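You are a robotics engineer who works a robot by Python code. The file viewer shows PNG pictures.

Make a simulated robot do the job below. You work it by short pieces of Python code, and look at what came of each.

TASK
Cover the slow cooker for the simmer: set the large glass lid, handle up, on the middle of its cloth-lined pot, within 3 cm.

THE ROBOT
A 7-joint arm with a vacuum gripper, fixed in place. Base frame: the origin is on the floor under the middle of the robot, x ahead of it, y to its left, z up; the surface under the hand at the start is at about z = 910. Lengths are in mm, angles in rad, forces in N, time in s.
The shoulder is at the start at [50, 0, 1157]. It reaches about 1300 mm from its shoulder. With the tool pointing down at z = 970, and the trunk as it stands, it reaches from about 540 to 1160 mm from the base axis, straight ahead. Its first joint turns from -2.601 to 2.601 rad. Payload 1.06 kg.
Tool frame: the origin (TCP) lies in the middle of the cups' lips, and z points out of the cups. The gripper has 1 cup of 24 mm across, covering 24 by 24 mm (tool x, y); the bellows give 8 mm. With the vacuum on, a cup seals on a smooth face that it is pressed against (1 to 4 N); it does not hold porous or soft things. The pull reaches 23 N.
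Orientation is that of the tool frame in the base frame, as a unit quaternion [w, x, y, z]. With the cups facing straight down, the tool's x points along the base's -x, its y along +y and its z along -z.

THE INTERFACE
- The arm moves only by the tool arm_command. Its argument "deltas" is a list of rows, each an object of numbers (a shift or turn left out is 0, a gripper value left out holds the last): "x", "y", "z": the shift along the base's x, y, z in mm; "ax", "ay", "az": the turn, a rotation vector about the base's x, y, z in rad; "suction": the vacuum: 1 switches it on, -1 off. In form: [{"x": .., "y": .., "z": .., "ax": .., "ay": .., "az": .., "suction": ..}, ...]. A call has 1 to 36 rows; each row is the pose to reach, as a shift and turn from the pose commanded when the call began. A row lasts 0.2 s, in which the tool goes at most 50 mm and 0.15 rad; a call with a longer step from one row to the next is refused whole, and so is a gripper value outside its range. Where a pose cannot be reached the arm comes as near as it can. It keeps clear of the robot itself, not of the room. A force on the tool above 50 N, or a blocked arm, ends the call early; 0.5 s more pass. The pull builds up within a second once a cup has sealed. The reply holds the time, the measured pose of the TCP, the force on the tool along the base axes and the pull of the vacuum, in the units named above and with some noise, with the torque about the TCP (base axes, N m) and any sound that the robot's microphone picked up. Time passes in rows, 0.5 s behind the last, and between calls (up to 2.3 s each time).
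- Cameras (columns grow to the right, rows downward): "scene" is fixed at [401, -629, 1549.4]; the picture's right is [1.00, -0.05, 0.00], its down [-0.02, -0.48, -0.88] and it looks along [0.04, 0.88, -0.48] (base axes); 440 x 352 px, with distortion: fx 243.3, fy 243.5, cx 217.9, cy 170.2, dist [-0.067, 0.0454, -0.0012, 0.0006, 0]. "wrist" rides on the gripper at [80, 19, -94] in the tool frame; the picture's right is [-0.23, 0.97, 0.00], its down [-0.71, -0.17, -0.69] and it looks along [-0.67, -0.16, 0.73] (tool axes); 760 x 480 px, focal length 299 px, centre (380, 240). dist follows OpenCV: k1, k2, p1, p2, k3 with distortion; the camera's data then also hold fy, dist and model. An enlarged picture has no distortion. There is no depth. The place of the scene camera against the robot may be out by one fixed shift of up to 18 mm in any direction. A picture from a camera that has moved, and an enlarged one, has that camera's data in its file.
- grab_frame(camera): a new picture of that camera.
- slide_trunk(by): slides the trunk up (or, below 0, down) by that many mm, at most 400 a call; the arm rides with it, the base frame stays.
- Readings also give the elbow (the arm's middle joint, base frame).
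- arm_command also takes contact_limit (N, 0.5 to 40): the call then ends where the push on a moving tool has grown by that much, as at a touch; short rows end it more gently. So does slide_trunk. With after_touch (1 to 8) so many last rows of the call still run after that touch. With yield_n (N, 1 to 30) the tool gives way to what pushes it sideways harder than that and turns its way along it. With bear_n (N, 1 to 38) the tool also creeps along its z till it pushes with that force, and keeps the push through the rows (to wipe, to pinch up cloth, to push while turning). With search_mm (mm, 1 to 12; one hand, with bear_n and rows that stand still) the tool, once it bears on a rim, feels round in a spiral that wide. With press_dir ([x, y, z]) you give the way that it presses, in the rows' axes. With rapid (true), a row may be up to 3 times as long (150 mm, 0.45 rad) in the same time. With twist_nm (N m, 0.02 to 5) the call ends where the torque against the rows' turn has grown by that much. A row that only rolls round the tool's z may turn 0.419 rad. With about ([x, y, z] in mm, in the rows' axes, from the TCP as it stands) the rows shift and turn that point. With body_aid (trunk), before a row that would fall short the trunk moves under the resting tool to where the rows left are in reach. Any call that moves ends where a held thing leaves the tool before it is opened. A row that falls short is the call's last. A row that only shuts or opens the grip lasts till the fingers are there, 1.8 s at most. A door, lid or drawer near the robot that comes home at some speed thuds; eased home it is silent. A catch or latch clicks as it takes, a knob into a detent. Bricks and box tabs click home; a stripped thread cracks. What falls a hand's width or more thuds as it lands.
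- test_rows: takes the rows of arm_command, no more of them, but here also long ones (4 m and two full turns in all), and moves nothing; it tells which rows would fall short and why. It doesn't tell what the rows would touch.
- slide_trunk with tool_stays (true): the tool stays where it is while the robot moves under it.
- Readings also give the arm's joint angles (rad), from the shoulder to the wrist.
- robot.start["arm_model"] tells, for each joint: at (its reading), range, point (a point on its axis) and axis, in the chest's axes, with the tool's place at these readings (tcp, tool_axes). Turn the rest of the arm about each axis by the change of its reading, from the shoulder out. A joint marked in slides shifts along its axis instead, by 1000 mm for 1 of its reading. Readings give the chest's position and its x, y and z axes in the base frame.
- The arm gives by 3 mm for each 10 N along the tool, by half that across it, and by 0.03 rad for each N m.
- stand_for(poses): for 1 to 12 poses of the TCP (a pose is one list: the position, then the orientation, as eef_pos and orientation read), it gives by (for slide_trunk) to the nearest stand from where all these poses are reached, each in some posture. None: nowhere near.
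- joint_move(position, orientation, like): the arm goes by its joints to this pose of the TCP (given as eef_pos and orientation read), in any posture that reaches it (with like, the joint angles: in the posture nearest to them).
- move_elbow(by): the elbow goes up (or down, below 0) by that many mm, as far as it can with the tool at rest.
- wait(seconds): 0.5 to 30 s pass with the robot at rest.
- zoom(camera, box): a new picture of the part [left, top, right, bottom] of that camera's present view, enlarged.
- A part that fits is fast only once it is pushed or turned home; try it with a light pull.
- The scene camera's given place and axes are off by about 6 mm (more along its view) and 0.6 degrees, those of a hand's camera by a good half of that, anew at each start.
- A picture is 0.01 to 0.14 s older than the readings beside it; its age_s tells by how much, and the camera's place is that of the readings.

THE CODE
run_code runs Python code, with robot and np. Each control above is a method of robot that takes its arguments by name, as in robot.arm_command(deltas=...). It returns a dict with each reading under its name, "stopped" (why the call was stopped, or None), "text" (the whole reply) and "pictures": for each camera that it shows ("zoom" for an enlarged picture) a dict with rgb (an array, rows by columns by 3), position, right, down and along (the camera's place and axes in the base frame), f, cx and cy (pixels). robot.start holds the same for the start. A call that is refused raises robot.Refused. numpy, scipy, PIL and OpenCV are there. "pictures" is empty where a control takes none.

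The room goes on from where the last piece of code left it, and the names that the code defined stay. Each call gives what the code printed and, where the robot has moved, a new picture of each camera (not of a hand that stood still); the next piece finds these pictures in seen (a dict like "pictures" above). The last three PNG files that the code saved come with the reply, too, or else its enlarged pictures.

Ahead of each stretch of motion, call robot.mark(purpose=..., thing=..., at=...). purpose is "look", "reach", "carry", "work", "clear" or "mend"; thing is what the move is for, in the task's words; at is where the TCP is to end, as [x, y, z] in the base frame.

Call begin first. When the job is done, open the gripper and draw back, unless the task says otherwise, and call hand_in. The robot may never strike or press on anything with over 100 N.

Request:
begin()

```text
The code runs in /workdir/runs/start0.
time: 0.0
eef_pos: [189.9, 919.2, 1309.8]
orientation: [0.0, -0.001, 1.0, 0.001]
wrist_force: [1.0, -0.2, 0.4]
wrist_torque: [-0.02, -0.02, -0.03]
pull: 0.1
joint angles: [-1.419, 1.927, 0.257, 0.257, 0.0, -1.927, 1.419]
elbow: [176.0, 826.6, 1472.1]
trunk travel left (down, up): [-652.0, 58.0]
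chest position: [0.5, 1.1, 1157.0]
chest axes: [[1.0, 0.0004, 0.0], [-0.0004, 1.0, -0.0002], [0.0, 0.0002, 1.0]]
at 0 s; pictures: scene, wrist
```

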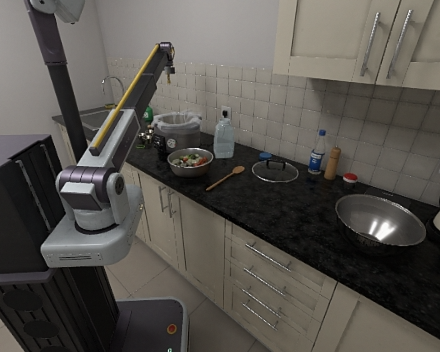

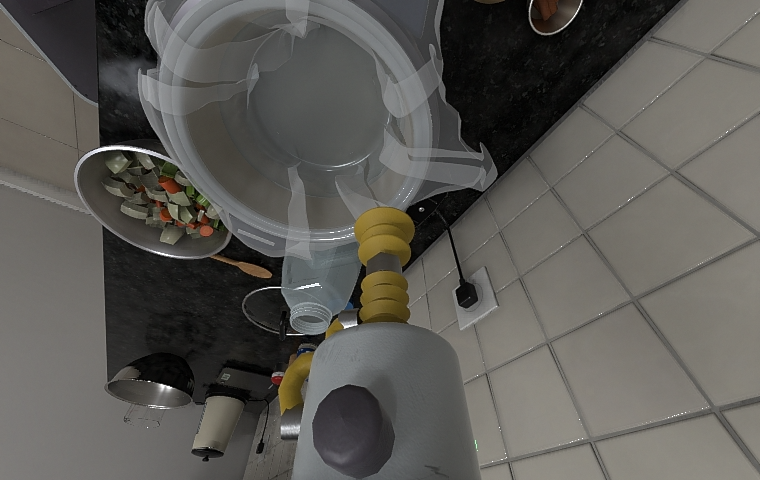

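```python
from PIL import Image
print(robot.start.keys())
print(robot.start['arm_model'])
for k,p in robot.start['pictures'].items():
    print(k,{a:b for a,b in p.items() if a!='rgb'})
def save(p,n,s=1):
    im=Image.fromarray(np.asarray(p['rgb']).astype(np.uint8))
    if s!=1: im=im.resize((int(im.width*s),int(im.height*s)),Image.LANCZOS)
    im.save(n)
z1=robot.zoom(camera='scene',box=[235,135,315,199])['pictures']['zoom']
z2=robot.zoom(camera='scene',box=[135,95,245,183])['pictures']['zoom']
z3=robot.zoom(camera='scene',box=[110,40,440,304])['pictures']['zoom']
for z in (z1,z2,z3): print({a:b for a,b in z.items() if a!='rgb'}, z['rgb'].shape)
save(z1,'z1.png');save(z2,'z2.png');save(z3,'z3.png')
```

```text
dict_keys(['stopped', 'text', 'time', 'eef_pos', 'orientation', 'wrist_force', 'wrist_torque', 'pull', 'joint angles', 'elbow', 'trunk travel left (down, up)', 'chest position', 'chest axes', 'pictures', 'arm_model'])
{'at': [-1.41895, 1.92719, 0.25639, 0.25639, 0.0, -1.92719, 1.4186], 'range': [[-2.56563, 2.56563], [0.66323, 2.40855], [0.0, 0.31416], [0.0, 0.31416], [-2.86234, 2.86234], [-2.00713, 2.00713], [-3.00197, 3.00197]], 'point': [[50.0, -0.2, -129.9], [50.0, -0.3, 0.1], [137.4, 570.7, 215.2], [176.6, 826.7, 311.7], [176.6, 826.7, 311.7], [190.7, 919.3, 346.6], [190.8, 919.3, 281.6]], 'axis': [[0.0, 0.0002, -1.0], [0.9885, -0.1513, 0.0], [0.1418, 0.9263, 0.3491], [0.1418, 0.9263, 0.3491], [0.1418, 0.9263, 0.3491], [0.9885, -0.1513, 0.0], [0.0, 0.0002, -1.0]], 'slides': [False, False, True, True, False, False, False], 'tcp': [190.8, 919.3, 153.6], 'tool_axes': [[-1.0, -0.0004, 0.0], [-0.0004, 1.0, 0.0002], [0.0, 0.0002, -1.0]]}
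scene {'position': array([ 401. , -629. , 1549.4]), 'right': array([ 0.9987, -0.0501,  0.    ]), 'down': array([-0.0239, -0.4766, -0.8788]), 'along': array([ 0.0441,  0.8777, -0.4772]), 'f': 243.3, 'cx': 217.9, 'cy': 170.2, 'fy': 243.5, 'dist': array([-0.067 ,  0.0454, -0.0012,  0.0006,  0.    ]), 'model': 'radial', 'age_s': 0.109}
wrist {'position': array([ 110.3,  940.4, 1404.6]), 'right': array([ 0.234 ,  0.9722, -0.    ]), 'down': array([ 0.7075, -0.1703,  0.6859]), 'along': array([ 0.6669, -0.1606, -0.7277]), 'f': 299.1, 'cx': 380.0, 'cy': 240.0, 'age_s': 0.026}
{'position': array([ 401. , -629. , 1549.4]), 'right': array([ 0.9987, -0.0501,  0.    ]), 'down': array([-0.0239, -0.4766, -0.8788]), 'along': array([ 0.0441,  0.8777, -0.4772]), 'f': 1322.4, 'cx': -93.1, 'cy': 192.5, 'age_s': 0.109} (351, 440, 3)
{'position': array([ 401. , -629. , 1549.4]), 'right': array([ 0.9987, -0.0501,  0.    ]), 'down': array([-0.0239, -0.4766, -0.8788]), 'along': array([ 0.0441,  0.8777, -0.4772]), 'f': 959.7, 'cx': 331.8, 'cy': 299.7, 'age_s': 0.109} (351, 440, 3)
{'position': array([ 401. , -629. , 1549.4]), 'right': array([ 0.9987, -0.0501,  0.    ]), 'down': array([-0.0239, -0.4766, -0.8788]), 'along': array([ 0.0441,  0.8777, -0.4772]), 'f': 316.1, 'cx': 144.3, 'cy': 172.4, 'age_s': 0.109} (351, 440, 3)
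at 0 s; pictures: z1.png, z2.png, z3.png
```

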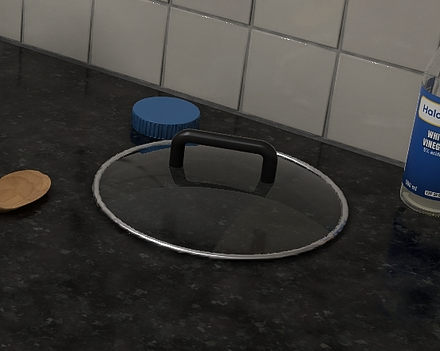

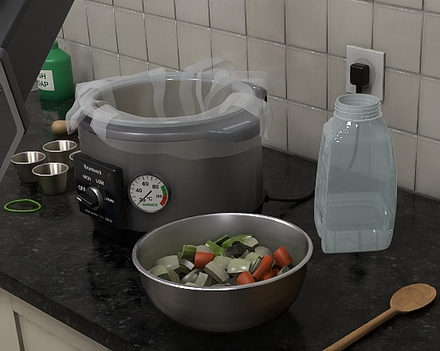

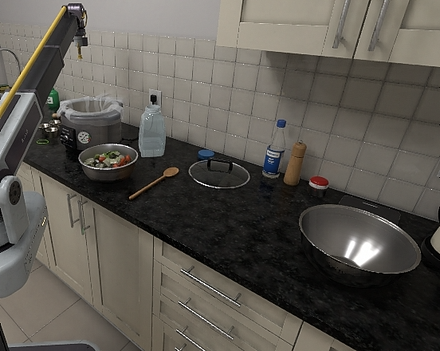

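```python
w0=robot.grab_frame(camera='wrist')['pictures']['wrist']
save(w0,'w0.png',2)
z4=robot.zoom(camera='wrist',box=[200,250,390,370])['pictures']['zoom']
z5=robot.zoom(camera='scene',box=[50,70,180,174])['pictures']['zoom']
save(z4,'z4.png');save(z5,'z5.png',2)
print({a:b for a,b in z4.items() if a!='rgb'})
```

```text
{'position': array([ 110.3,  940.4, 1404.6]), 'right': array([ 0.234 ,  0.9722, -0.    ]), 'down': array([ 0.7075, -0.1703,  0.6859]), 'along': array([ 0.6669, -0.1606, -0.7277]), 'f': 1196.3, 'cx': 720.0, 'cy': -40.0, 'age_s': 0.026}
at 0 s; pictures: w0.png, z4.png, z5.png
```

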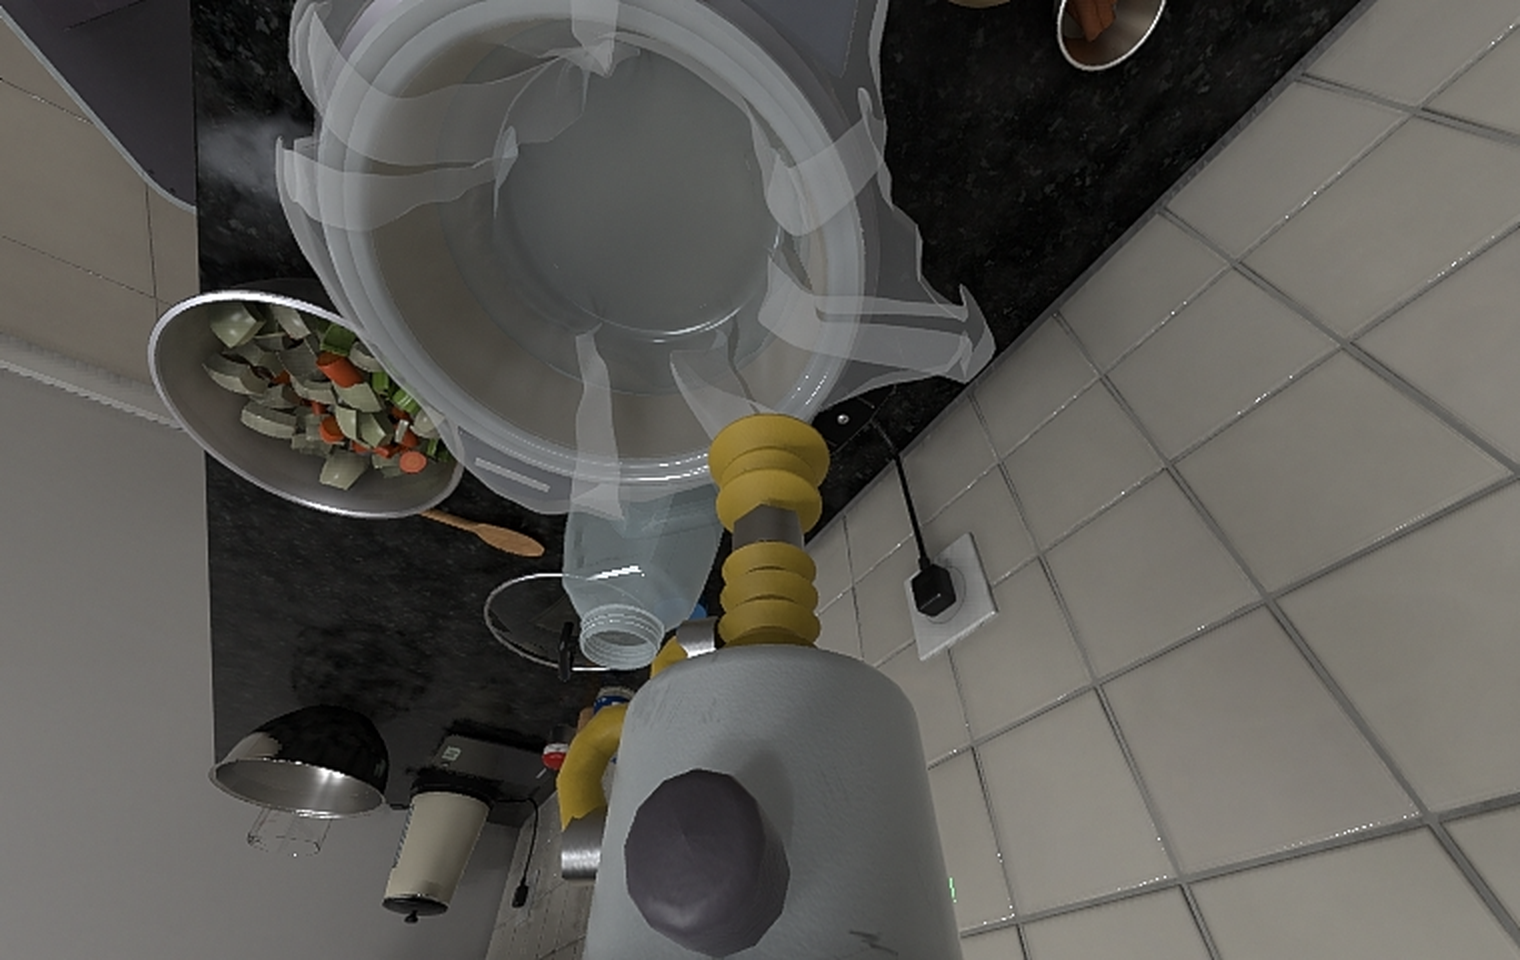

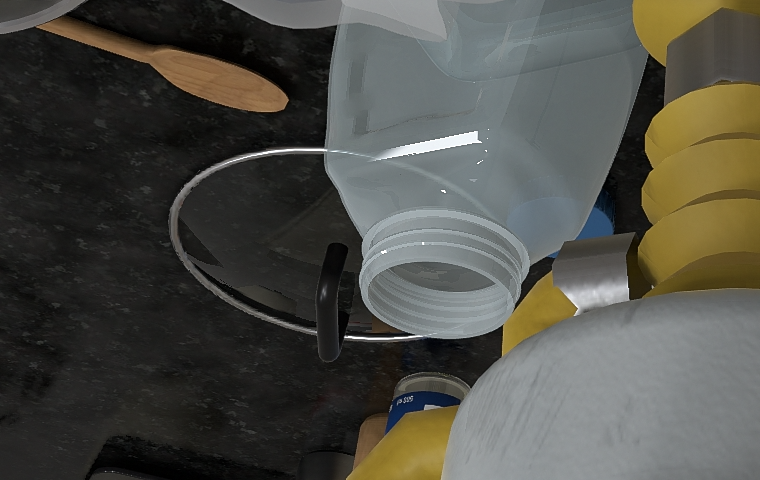

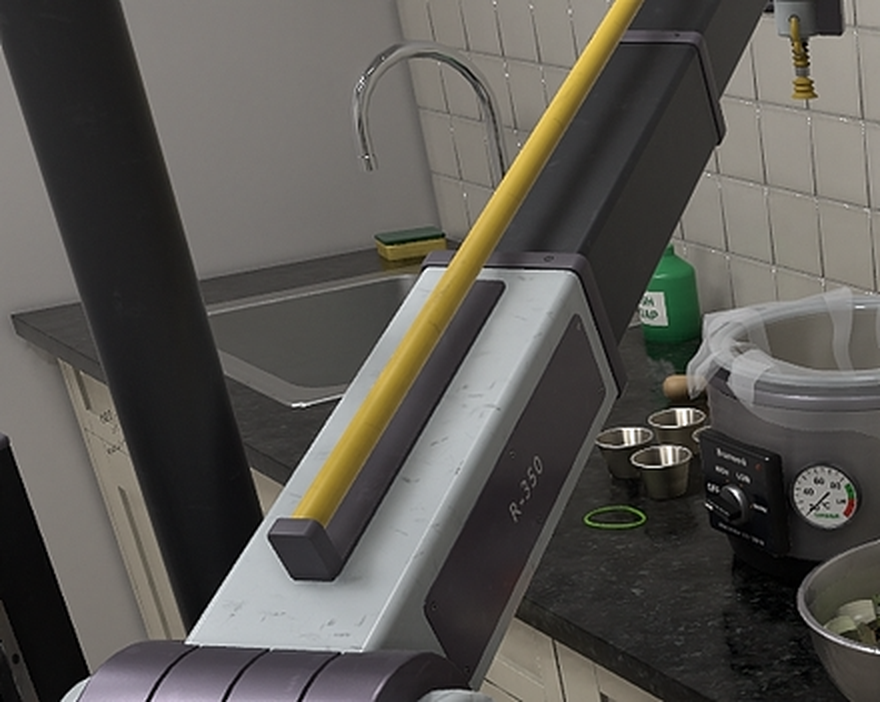

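```python
import cv2
from scipy.optimize import least_squares
def ray(p,u,v):
    if 'dist' in p:
        K=np.array([[p['f'],0,p['cx']],[0,p['fy'],p['cy']],[0,0,1]])
        x,y=cv2.undistortPoints(np.array([[[u,v]]],float),K,p['dist'])[0,0]
    else:
        x,y=(u-p['cx'])/p['f'],(v-p['cy'])/p['f']
    d=p['along']+x*p['right']+y*p['down']
    return d/np.linalg.norm(d)
def atz(p,u,v,z):
    d=ray(p,u,v); return p['position']+d*(z-p['position'][2])/d[2]
def proj(p,P):
    P=np.atleast_2d(P)-p['position']
    c=np.stack([P@p['right'],P@p['down'],P@p['along']],1)
    if 'dist' in p:
        K=np.array([[p['f'],0,p['cx']],[0,p['fy'],p['cy']],[0,0,1]])
        return cv2.projectPoints(c,np.zeros(3),np.zeros(3),K,p['dist'])[0][:,0]
    return np.stack([p['cx']+p['f']*c[:,0]/c[:,2],p['cy']+p['f']*c[:,1]/c[:,2]],1)
def tri(obs):
    A=np.zeros((3,3));b=np.zeros(3)
    for p,u,v in obs:
        d=ray(p,u,v);M=np.eye(3)-np.outer(d,d);A+=M;b+=M@p['position']
    X=np.linalg.solve(A,b)
    return X,[round(float(np.linalg.norm(np.cross(X-p['position'],ray(p,u,v)))),1) for p,u,v in obs]
def fitc(p,pts,z):
    Q=np.array([atz(p,u,v,z)[:2] for u,v in pts])
    r=least_squares(lambda c:np.linalg.norm(Q-c[:2],axis=1)-c[2],[*Q.mean(0),100])
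    return r.x.round(1),np.round(np.std(r.fun),1)
lid_s=[(95,187),(103,167),(125,153),(160,144),(290,158),(320,175),(342,196),(346,213),(335,234),(300,249),(250,257),(200,253),(150,240),(115,220),(99,202)]
lid_w=[(173,220),(183,192),(210,170),(250,156),(300,150),(380,160),(430,178),(470,203),(180,252),(205,282),(250,311),(300,330),(360,339),(410,338)]
for z in (905,910,915,920,925,930):
    print(z,fitc(z1,lid_s,z),fitc(z4,lid_w,z))
print('handle')
print(tri([(z1,176,166),(z4,338,246)]))
print(tri([(z1,268,181),(z4,338,322)]))
print('spoon tip',tri([(z1,50,180),(z4,288,100)]))
z6=robot.zoom(camera='scene',box=[145,100,210,152])['pictures']['zoom']
save(z6,'z6.png',3)
z7=robot.zoom(camera='wrist',box=[110,0,510,260])['pictures']['zoom']
save(z7,'z7.png',2)
save(z1,'z1.png',3)
print(z7['rgb'].shape)
```

```text
905 (array([777. , 536.7, 123.9]), np.float64(1.2)) (array([796.2, 487.3, 124.1]), np.float64(1.4))
910 (array([774.1, 527.6, 122.9]), np.float64(1.2)) (array([789.4, 491.8, 122.8]), np.float64(1.4))
915 (array([771.2, 518.6, 121.9]), np.float64(1.2)) (array([782.5, 496.4, 121.6]), np.float64(1.4))
920 (array([768.3, 509.5, 121. ]), np.float64(1.1)) (array([775.6, 500.9, 120.3]), np.float64(1.4))
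925 (array([765.3, 500.5, 120. ]), np.float64(1.1)) (array([768.8, 505.5, 119.1]), np.float64(1.3))
930 (array([762.4, 491.4, 119.1]), np.float64(1.1)) (array([761.9, 510. , 117.9]), np.float64(1.3))
handle
(array([727.70267842, 524.5916314 , 945.92866591]), [1.2, 1.2])
(array([809.65101705, 485.19543638, 949.6169401 ]), [3.3, 3.3])
spoon tip (array([605.29698026, 544.44046505, 922.19393332]), [0.5, 0.5])
(480, 760, 3)
at 0 s; pictures: z6.png, z7.png, z1.png
```

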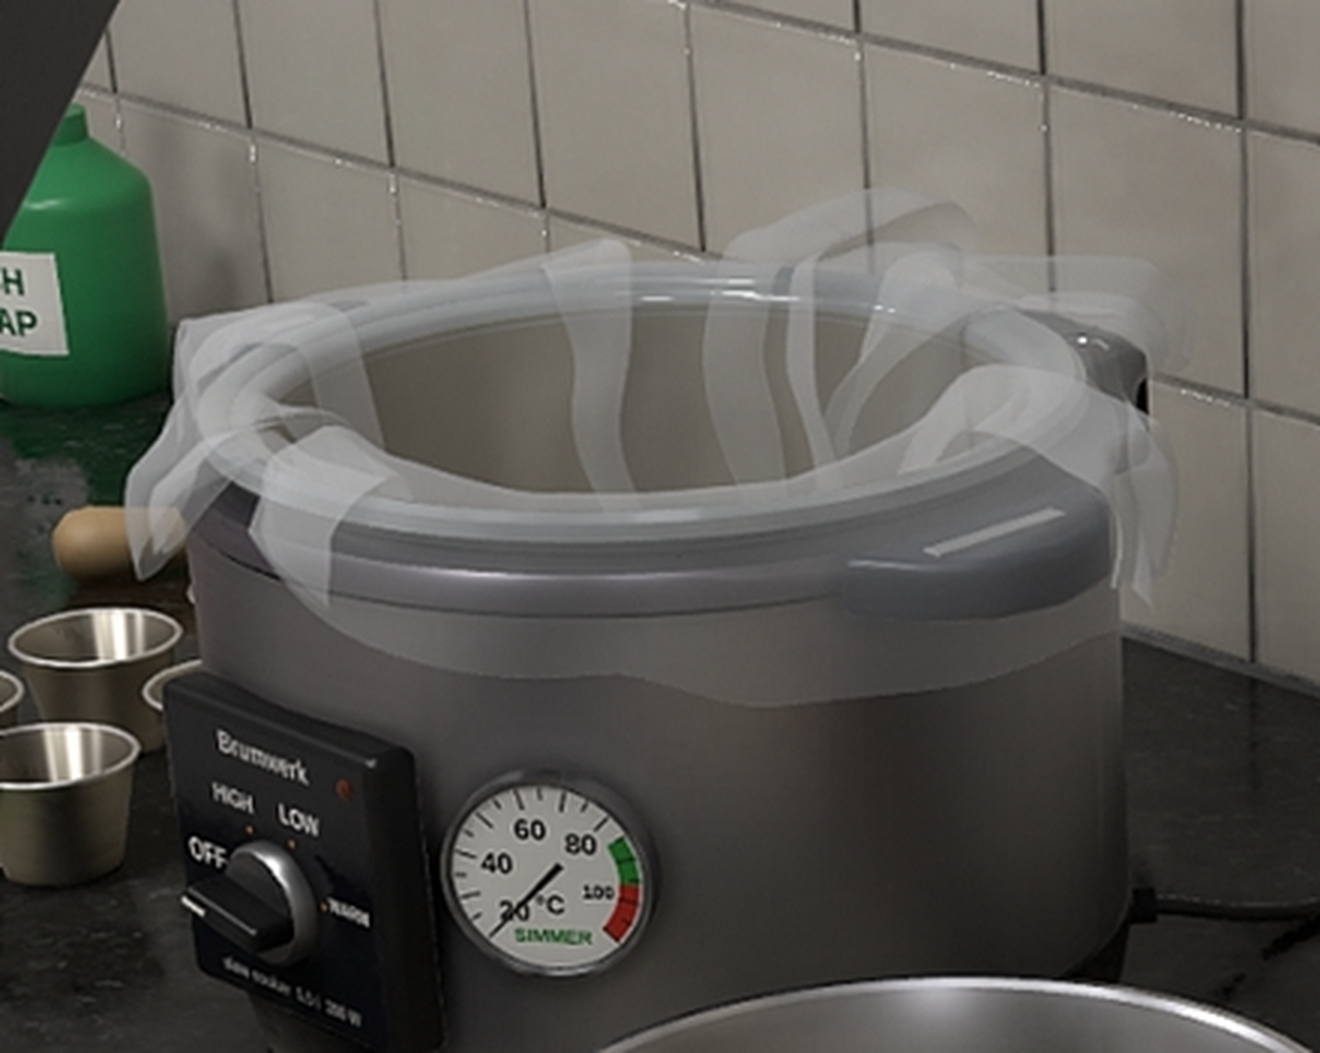

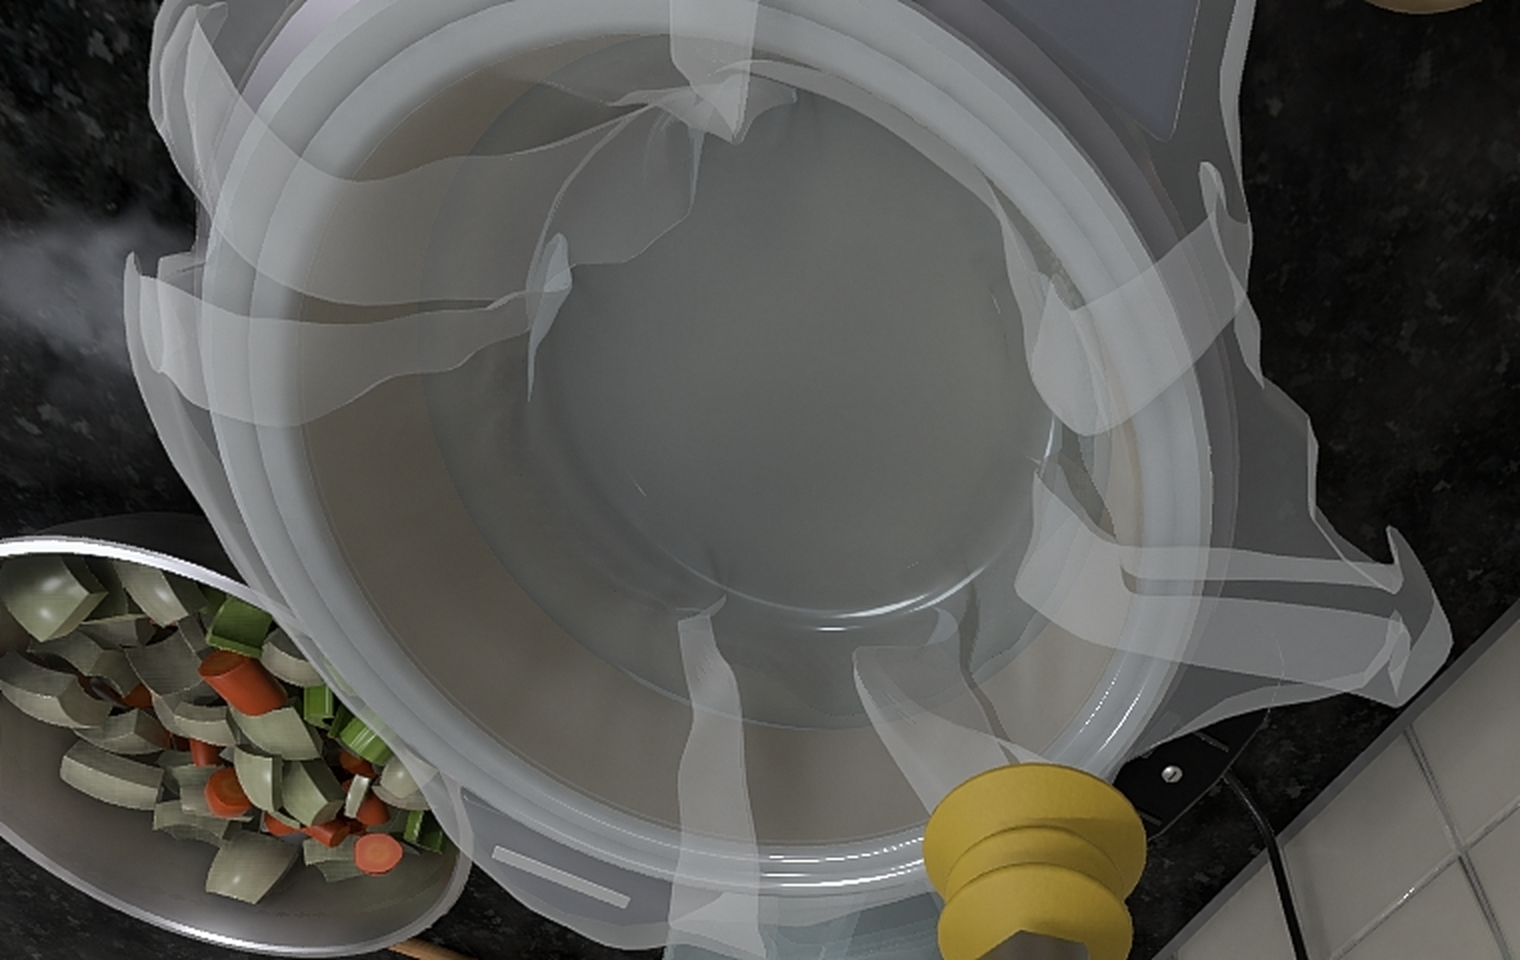

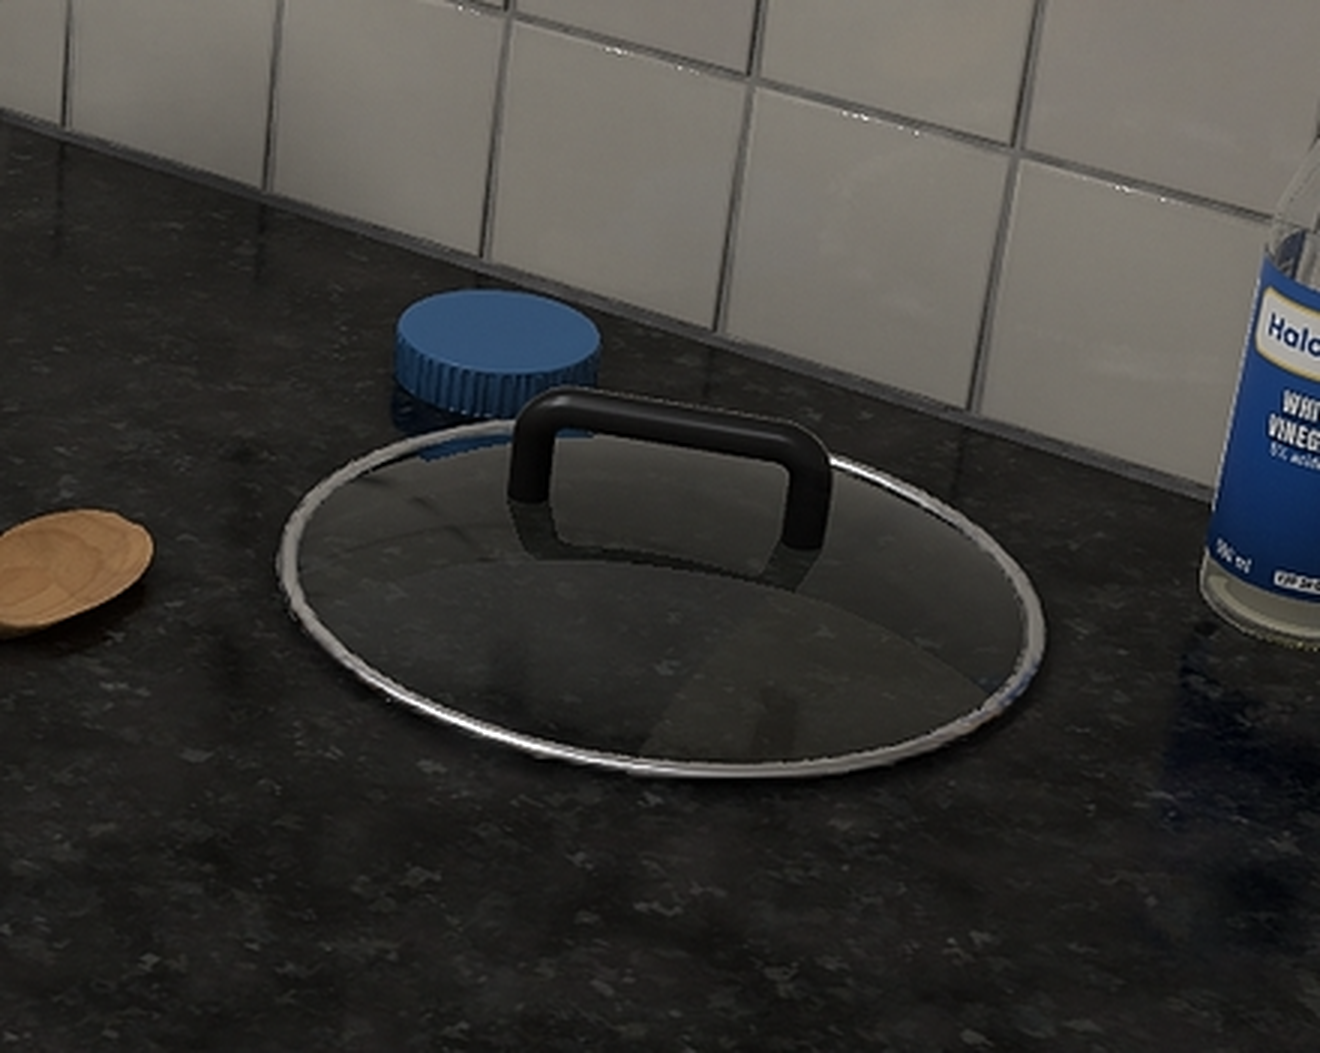

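```python
# outer edge of pale rim
pot_w_out=[(u/2,v/2) for u,v in [(202,300),(215,200),(260,105),(330,30),(920,20),(1010,92),(1100,190),(1165,300),(1205,430),(1210,530),(1190,650),(1140,745),(900,893),(800,897),(640,872),(520,815),(400,725),(300,610),(235,480)]]
pot_w_in=[(u/2,v/2) for u,v in [(300,340),(315,230),(370,135),(460,65),(600,33),(1135,430),(1140,520),(1115,640),(1060,730),(900,833),(800,845),(660,827),(540,770),(420,675),(340,550)]]
pot_s_out=[(u/3,v/3) for u,v in [(190,415),(230,472),(350,520),(480,538),(620,542),(780,528),(900,500),(1020,455),(1085,385),(1050,330),(950,292),(800,266),(660,263),(520,272),(400,295)]]
for z in (1080,1090,1100,1105,1110,1115,1120,1130):
    print(z,fitc(z7,pot_w_out,z),fitc(z6,pot_s_out,z),fitc(z7,pot_w_in,z))
print('jug mouth',tri([(z2,358,100),(z4,437,292)]))
print('handle top',tri([(z1,224,138),(z4,327,308)]))
z8=robot.zoom(camera='scene',box=[135,36,200,88])['pictures']['zoom']
save(z8,'z8.png',3)
print(proj(z8,np.array(robot.start['eef_pos']))*3, z8['f'])
print('wall',[atz(z1,u/3,v/3,915).round() for u,v in [(0,125),(600,310),(1200,505)]])
print('wall',[atz(w0,u/2,v/2,912).round() for u,v in [(1370,0),(1050,305),(830,525)]])
```

```text
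1080 (array([248. , 816.2, 149. ]), np.float64(1.7)) (array([204.2, 957.6, 152. ]), np.float64(4.5)) (array([242.8, 817.9, 126.2]), np.float64(1.0))
1090 (array([243.7, 820.1, 144.4]), np.float64(1.6)) (array([208.4, 923.8, 148.8]), np.float64(4.4)) (array([238.7, 821.7, 122.3]), np.float64(0.9))
1100 (array([239.5, 823.9, 139.8]), np.float64(1.6)) (array([212.6, 890. , 145.5]), np.float64(4.3)) (array([234.6, 825.5, 118.5]), np.float64(0.9))
1105 (array([237.4, 825.8, 137.5]), np.float64(1.6)) (array([214.7, 873.1, 143.9]), np.float64(4.3)) (array([232.6, 827.3, 116.5]), np.float64(0.9))
1110 (array([235.3, 827.7, 135.2]), np.float64(1.5)) (array([216.8, 856.2, 142.3]), np.float64(4.2)) (array([230.6, 829.2, 114.6]), np.float64(0.9))
1115 (array([233.1, 829.6, 132.9]), np.float64(1.5)) (array([218.9, 839.3, 140.7]), np.float64(4.2)) (array([228.5, 831.1, 112.6]), np.float64(0.9))
1120 (array([231. , 831.5, 130.6]), np.float64(1.5)) (array([221. , 822.4, 139.1]), np.float64(4.1)) (array([226.5, 833. , 110.7]), np.float64(0.8))
1130 (array([226.8, 835.4, 126. ]), np.float64(1.4)) (array([225.2, 788.6, 135.8]), np.float64(4.0)) (array([222.4, 836.8, 106.8]), np.float64(0.8))
jug mouth (array([ 506.99123584,  725.40522366, 1140.74624917]), [0.0, 0.0])
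handle top (array([763.59416865, 509.09095015, 977.6947715 ]), [5.7, 5.7])
[[726.22492587 971.39914244]] 1580.3
wall [array([598., 934., 915.]), array([806., 735., 915.]), array([975., 565., 915.])]
wall [array([ 241., 1313.,  912.]), array([ 415., 1132.,  912.]), array([655., 897., 912.])]
at 0 s; pictures: z8.png
```

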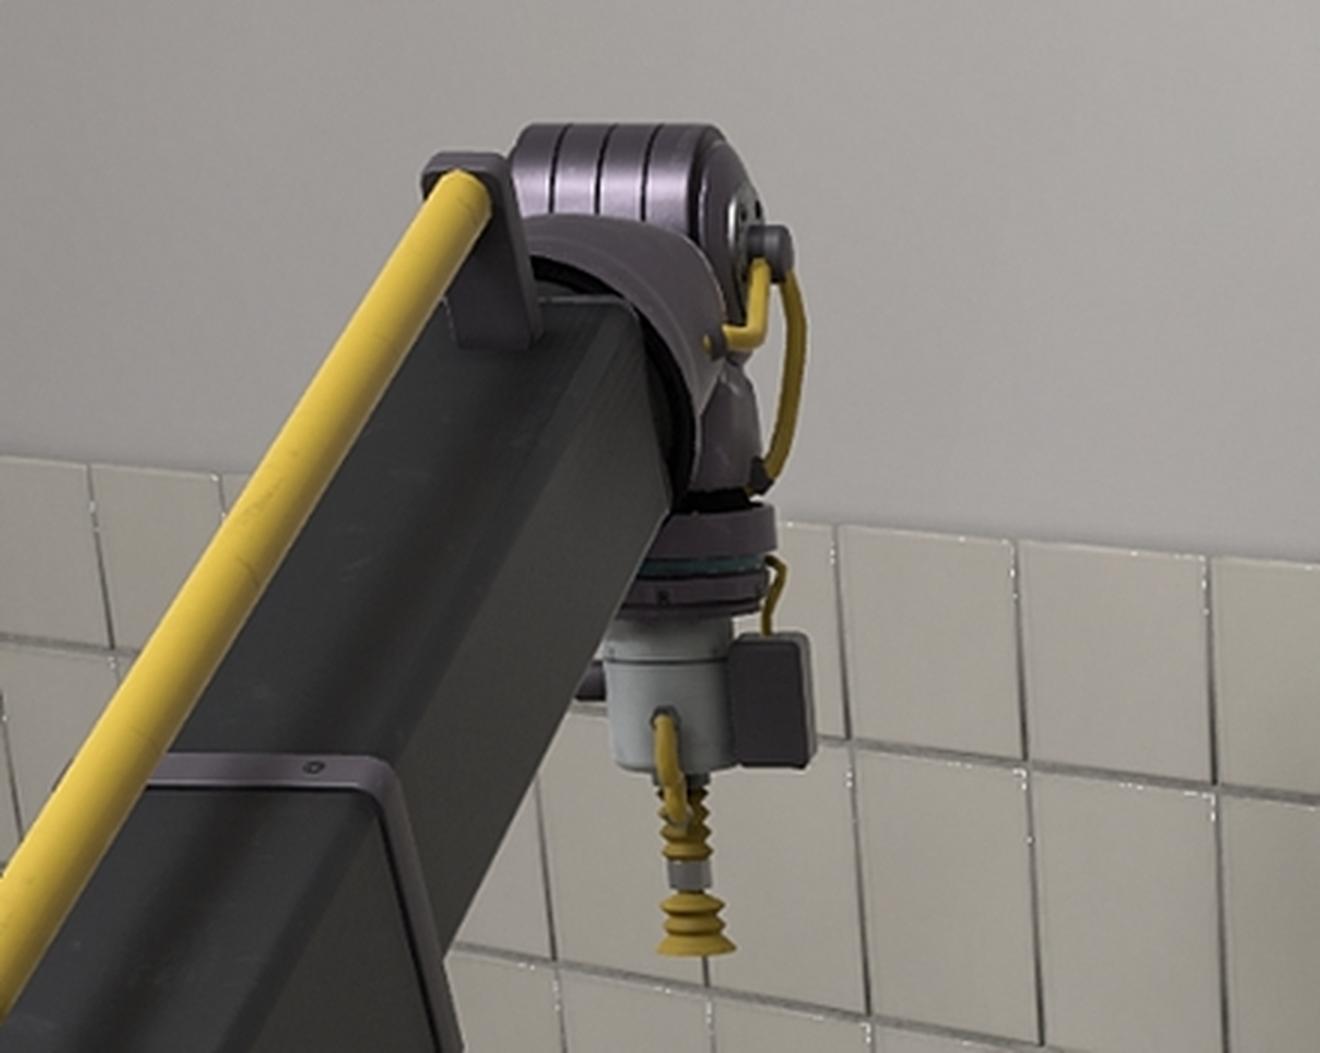

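```python
s0=robot.grab_frame(camera='scene')['pictures']['scene']
def corr(p):
    q=dict(p); q['position']=p['position']+np.array([9,0,-6.]); return q
sc=corr(s0)
a=np.array([241,1313.,0]);b=np.array([984,565.,0]);t=(b-a)/np.linalg.norm(b-a);n=np.array([t[1],-t[0],0])
print(t,n)
def onwall(p,u,v,off):
    d=ray(p,u,v); s=((a+n*off-p['position'])@n)/(d@n); X=p['position']+s*d; return X.round(), round((X-a)@t)
print('tile top',onwall(sc,230,65,0),onwall(sc,270,68,0))
for off in (250,300,330,350,380,420):
    print(off,onwall(sc,273,73,off),onwall(sc,439,90,off))
for nm,P in dict(lid=[778,501,0],jug=[510,725,0],pot=[232,829,0]).items():
    P=np.array(P,float);print(nm,'along',(P-a)@t,'from wall',(P-a)@n)
print('vinegar',atz(sc,314,176,912),'mill',atz(sc,329,178,912),'cap',atz(corr(z1),166,111,930))
z9=robot.zoom(camera='scene',box=[230,10,400,146])['pictures']['zoom']
save(z9,'z9.png',2)
save(s0,'s0.png',3)
```

```text
[ 0.70473157 -0.70947404  0.        ] [-0.70947404 -0.70473157  0.        ]
tile top (array([ 566.,  986., 1403.]), 461) (array([ 767.,  783., 1406.]), 747)
250 (array([ 708.,  488., 1414.]), 914) (array([1112.,   82., 1412.]), 1487)
300 (array([ 693.,  432., 1420.]), 943) (array([1076.,   46., 1419.]), 1487)
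330 (array([ 684.,  399., 1424.]), 961) (array([1055.,   25., 1423.]), 1488)
350 (array([ 678.,  376., 1427.]), 973) (array([1041.,   11., 1425.]), 1488)
380 (array([ 669.,  343., 1431.]), 990) (array([1020.,  -11., 1429.]), 1488)
420 (array([ 657.,  298., 1436.]), 1013) (array([ 992.,  -39., 1435.]), 1489)
lid along 954.533774436167 from wall 191.25447304741581
jug along 606.743528655894 from wall 223.5336449713875
pot along 337.0428522368279 from wall 347.47534553700905
vinegar [969.23775565 442.79048538 912.        ] mill [1039.85968637  418.07850503  912.        ] cap [759.80841958 672.0078402  930.        ]
at 0 s; pictures: z9.png, s0.png
```

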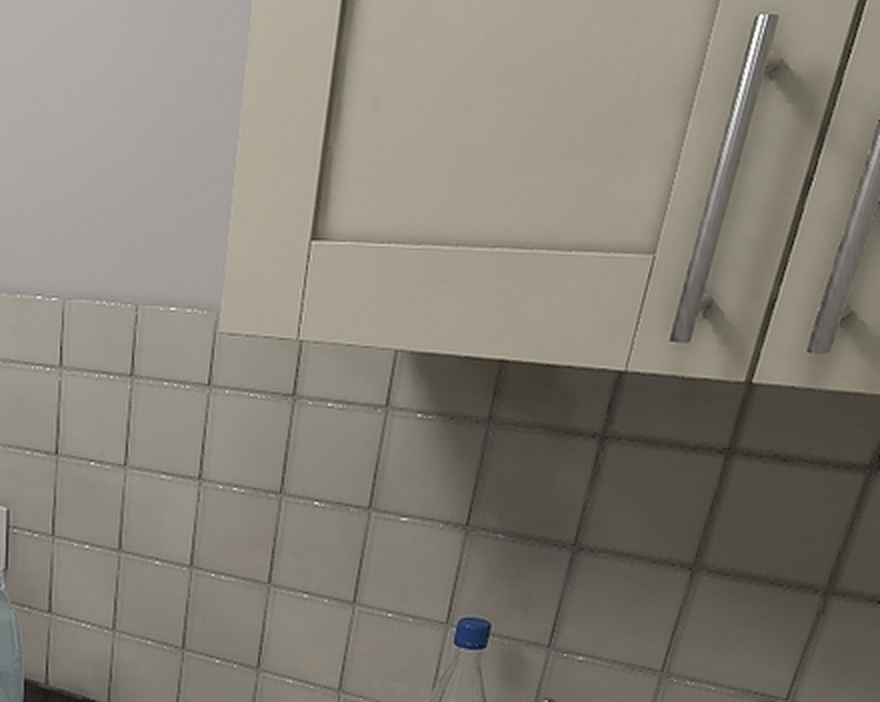

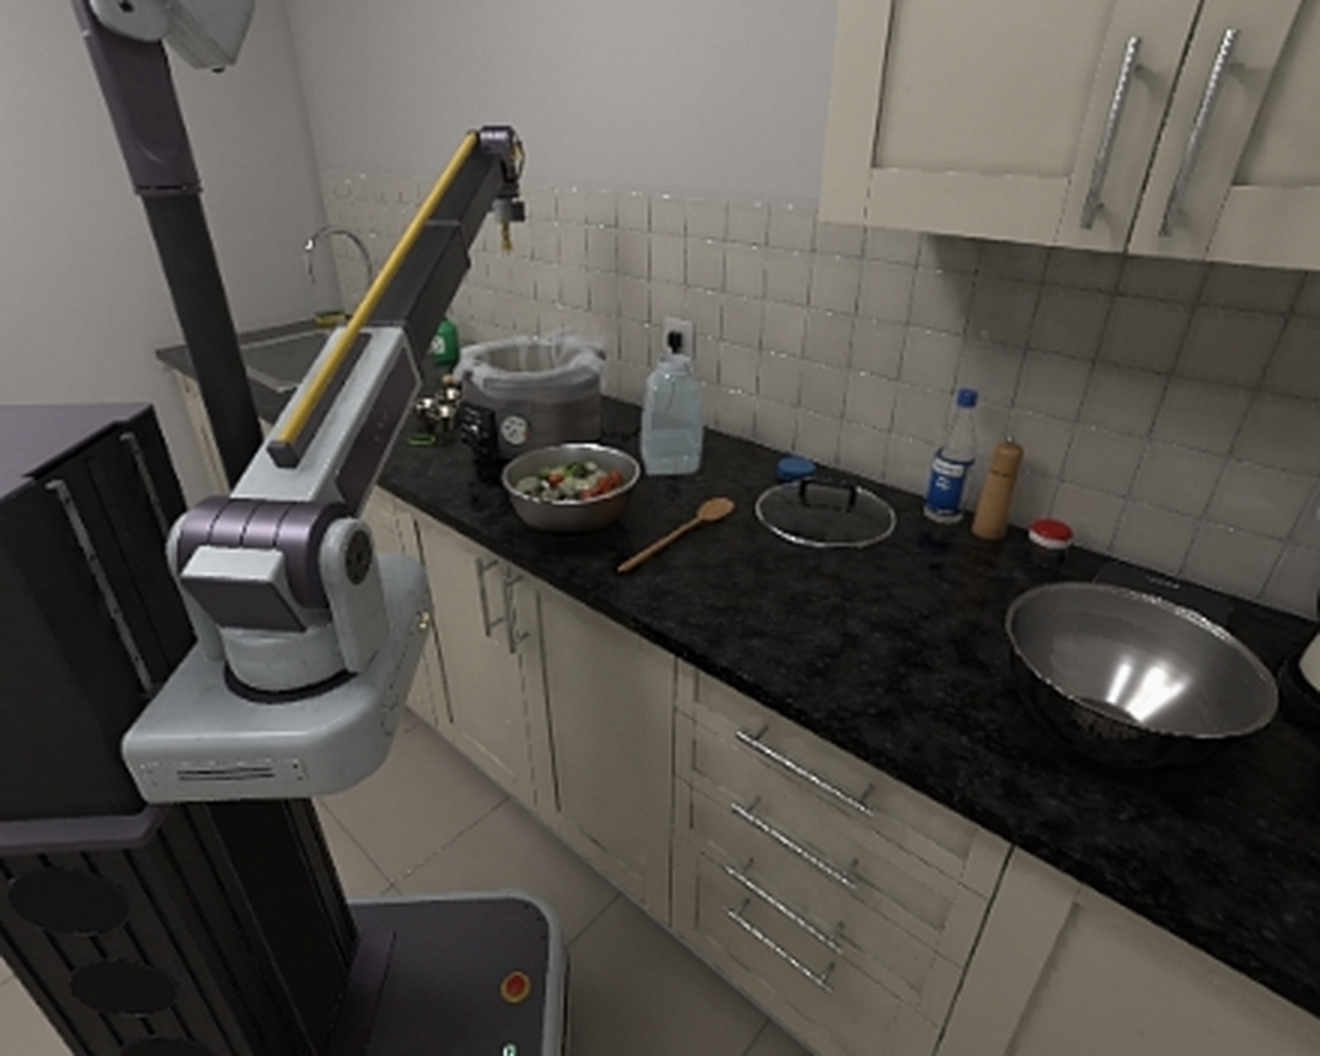

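```python
from scipy.spatial.transform import Rotation as Rot
from scipy.interpolate import CubicSpline
def W(al,off,z): 
    P=a+al*t+off*n; P[2]=z; return P
def q2R(q): return Rot.from_quat([q[1],q[2],q[3],q[0]])
cmdP=np.array(robot.start['eef_pos'],float); R0=q2R([0,0,1,0]); cmdR=R0
def plan(wps,R1,N,ease=True):
    P=np.array([cmdP]+[np.array(w,float) for w in wps])
    s=np.r_[0,np.cumsum(np.linalg.norm(np.diff(P,axis=0),axis=1))]
    cs=CubicSpline(s,P,bc_type='natural')
    rv=(R1*cmdR.inv()).as_rotvec()
    k=np.arange(1,N+1)
    if ease:
        m=max(1,N//4); v=np.minimum(1,np.minimum(k,N+1-k)/(m+1)); u=np.cumsum(v)/v.sum()
    else: u=k/N
    rows=[]
    for ui in u:
        d=cs(ui*s[-1])-cmdP; r=rv*ui
        rows.append(dict(x=float(d[0]),y=float(d[1]),z=float(d[2]),ax=float(r[0]),ay=float(r[1]),az=float(r[2])))
    return rows
def show(rows):
    prev=cmdP
    for r in rows:
        P=cmdP+[r['x'],r['y'],r['z']]
        print(P.round(),'al %d off %d step %.0f jug %.0f'%((P-a)@t,(P-a)@n,np.linalg.norm(P-prev),np.linalg.norm(P[:2]-[512,725])));prev=P
def go(rows,**kw):
    global cmdP,cmdR
    r=robot.arm_command(deltas=rows,**kw)
    l=rows[-1]
    if r['stopped'] is None:
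        cmdP=cmdP+[l.get('x',0),l.get('y',0),l.get('z',0)]
        cmdR=Rot.from_rotvec([l.get('ax',0),l.get('ay',0),l.get('az',0)])*cmdR
    else:
        cmdP=np.array(r['eef_pos'],float); cmdR=q2R(r['orientation'])
    print(r['text']); return r
yaw=-0.45
hd=np.array([np.cos(yaw),np.sin(yaw),0]); hn=np.array([-np.sin(yaw),np.cos(yaw),0])
Rg=Rot.from_rotvec(hd*0.09)*Rot.from_rotvec([0,0,yaw])*R0
print(Rg.as_matrix().round(3))
G=np.array([778,501,945.])-25*hn
H=G-Rg.as_matrix()[:,2]*105
rows=plan([W(600,330,1220),W(830,280,1110),H],Rg,22)
show(rows)
print(robot.test_rows(deltas=rows)['text'])
```

```text
[[-0.9    0.433  0.039]
 [ 0.435  0.897  0.081]
 [-0.     0.09  -0.996]]
[ 195.  913. 1308.] al 251 off 314 step 8 jug 369
[ 204.  901. 1306.] al 266 off 316 step 16 jug 355
[ 219.  883. 1301.] al 289 off 318 step 23 jug 333
[ 238.  860. 1295.] al 319 off 321 step 31 jug 305
[ 263.  830. 1288.] al 357 off 324 step 39 jug 271
[ 292.  795. 1278.] al 403 off 328 step 47 jug 231
[ 322.  761. 1268.] al 448 off 331 step 46 jug 193
[ 352.  729. 1256.] al 493 off 332 step 46 jug 160
[ 383.  697. 1242.] al 537 off 332 step 46 jug 132
[ 415.  668. 1227.] al 580 off 331 step 46 jug 113
[ 448.  640. 1210.] al 623 off 327 step 46 jug 107
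[ 481.  614. 1192.] al 665 off 322 step 46 jug 115
[ 515.  590. 1172.] al 706 off 314 step 46 jug 135
[ 551.  568. 1151.] al 747 off 305 step 47 jug 162
[ 587.  547. 1131.] al 787 off 294 step 47 jug 193
[ 625.  528. 1111.] al 827 off 280 step 46 jug 227
[ 663.  510. 1093.] al 867 off 265 step 46 jug 263
[ 696.  496. 1078.] al 900 off 252 step 39 jug 294
[ 723.  486. 1066.] al 926 off 241 step 31 jug 319
[ 743.  478. 1058.] al 946 off 232 step 23 jug 338
[ 756.  473. 1052.] al 959 off 226 step 15 jug 351
[ 763.  470. 1050.] al 965 off 223 step 8 jug 358
every row is in reach
at 0 s; pictures: scene, wrist
```

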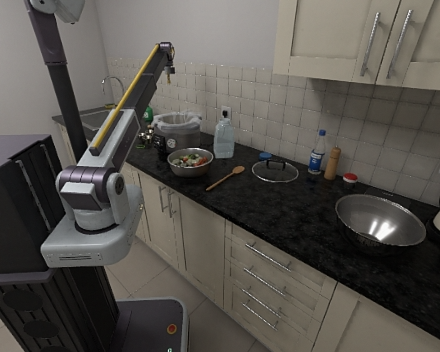

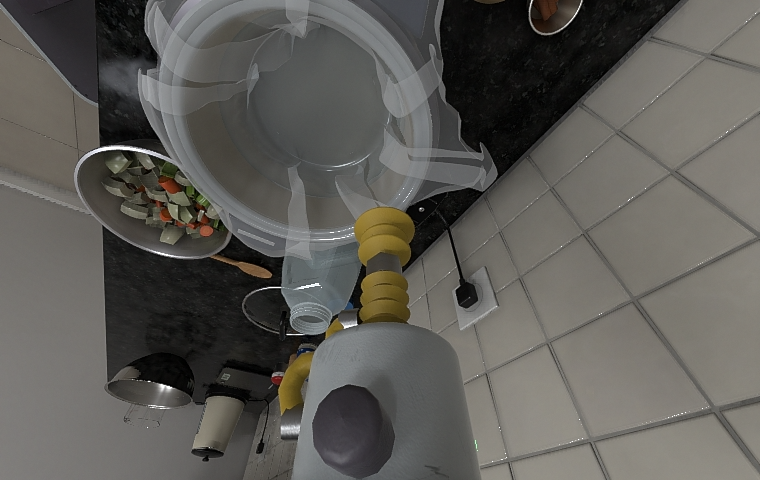

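```python
robot.mark(purpose='reach',thing='large glass lid',at=[float(x) for x in G])
r=go(rows)
w1=robot.grab_frame(camera='wrist')['pictures']['wrist']
save(w1,'w1.png',2)
z10=robot.zoom(camera='scene',box=[225,110,325,190])['pictures']['zoom']
save(z10,'z10.png',3)
print(proj(z10,np.array(r['eef_pos']))*3, proj(corr(z10),np.array(r['eef_pos']))*3, proj(w1,np.array(r['eef_pos']))*2)
```

```text
time: 4.8
eef_pos: [764.7, 470.7, 1051.8]
orientation: [0.009, 0.223, 0.974, 0.043]
wrist_force: [-0.2, 0.3, 0.2]
wrist_torque: [0.03, -0.01, 0.0]
pull: 0.1
joint angles: [-0.572, 1.674, 0.183, 0.183, 0.045, -1.6, 1.026]
elbow: [674.8, 403.3, 1231.1]
joints allow a turn about the tool's z of: [1.92, -4.014]
trunk travel left (down, up): [-652.0, 58.0]
chest position: [0.6, 0.9, 1157.0]
chest axes: [[1.0, 0.0, -0.0001], [0.0, 1.0, -0.0001], [0.0001, 0.0001, 1.0]]
[[707.74546285 542.64718129]] [[686.50451905 528.82339481]] [[754.44500365 458.76301624]]
at 5 s; pictures: scene, wrist, w1.png, z10.png
```

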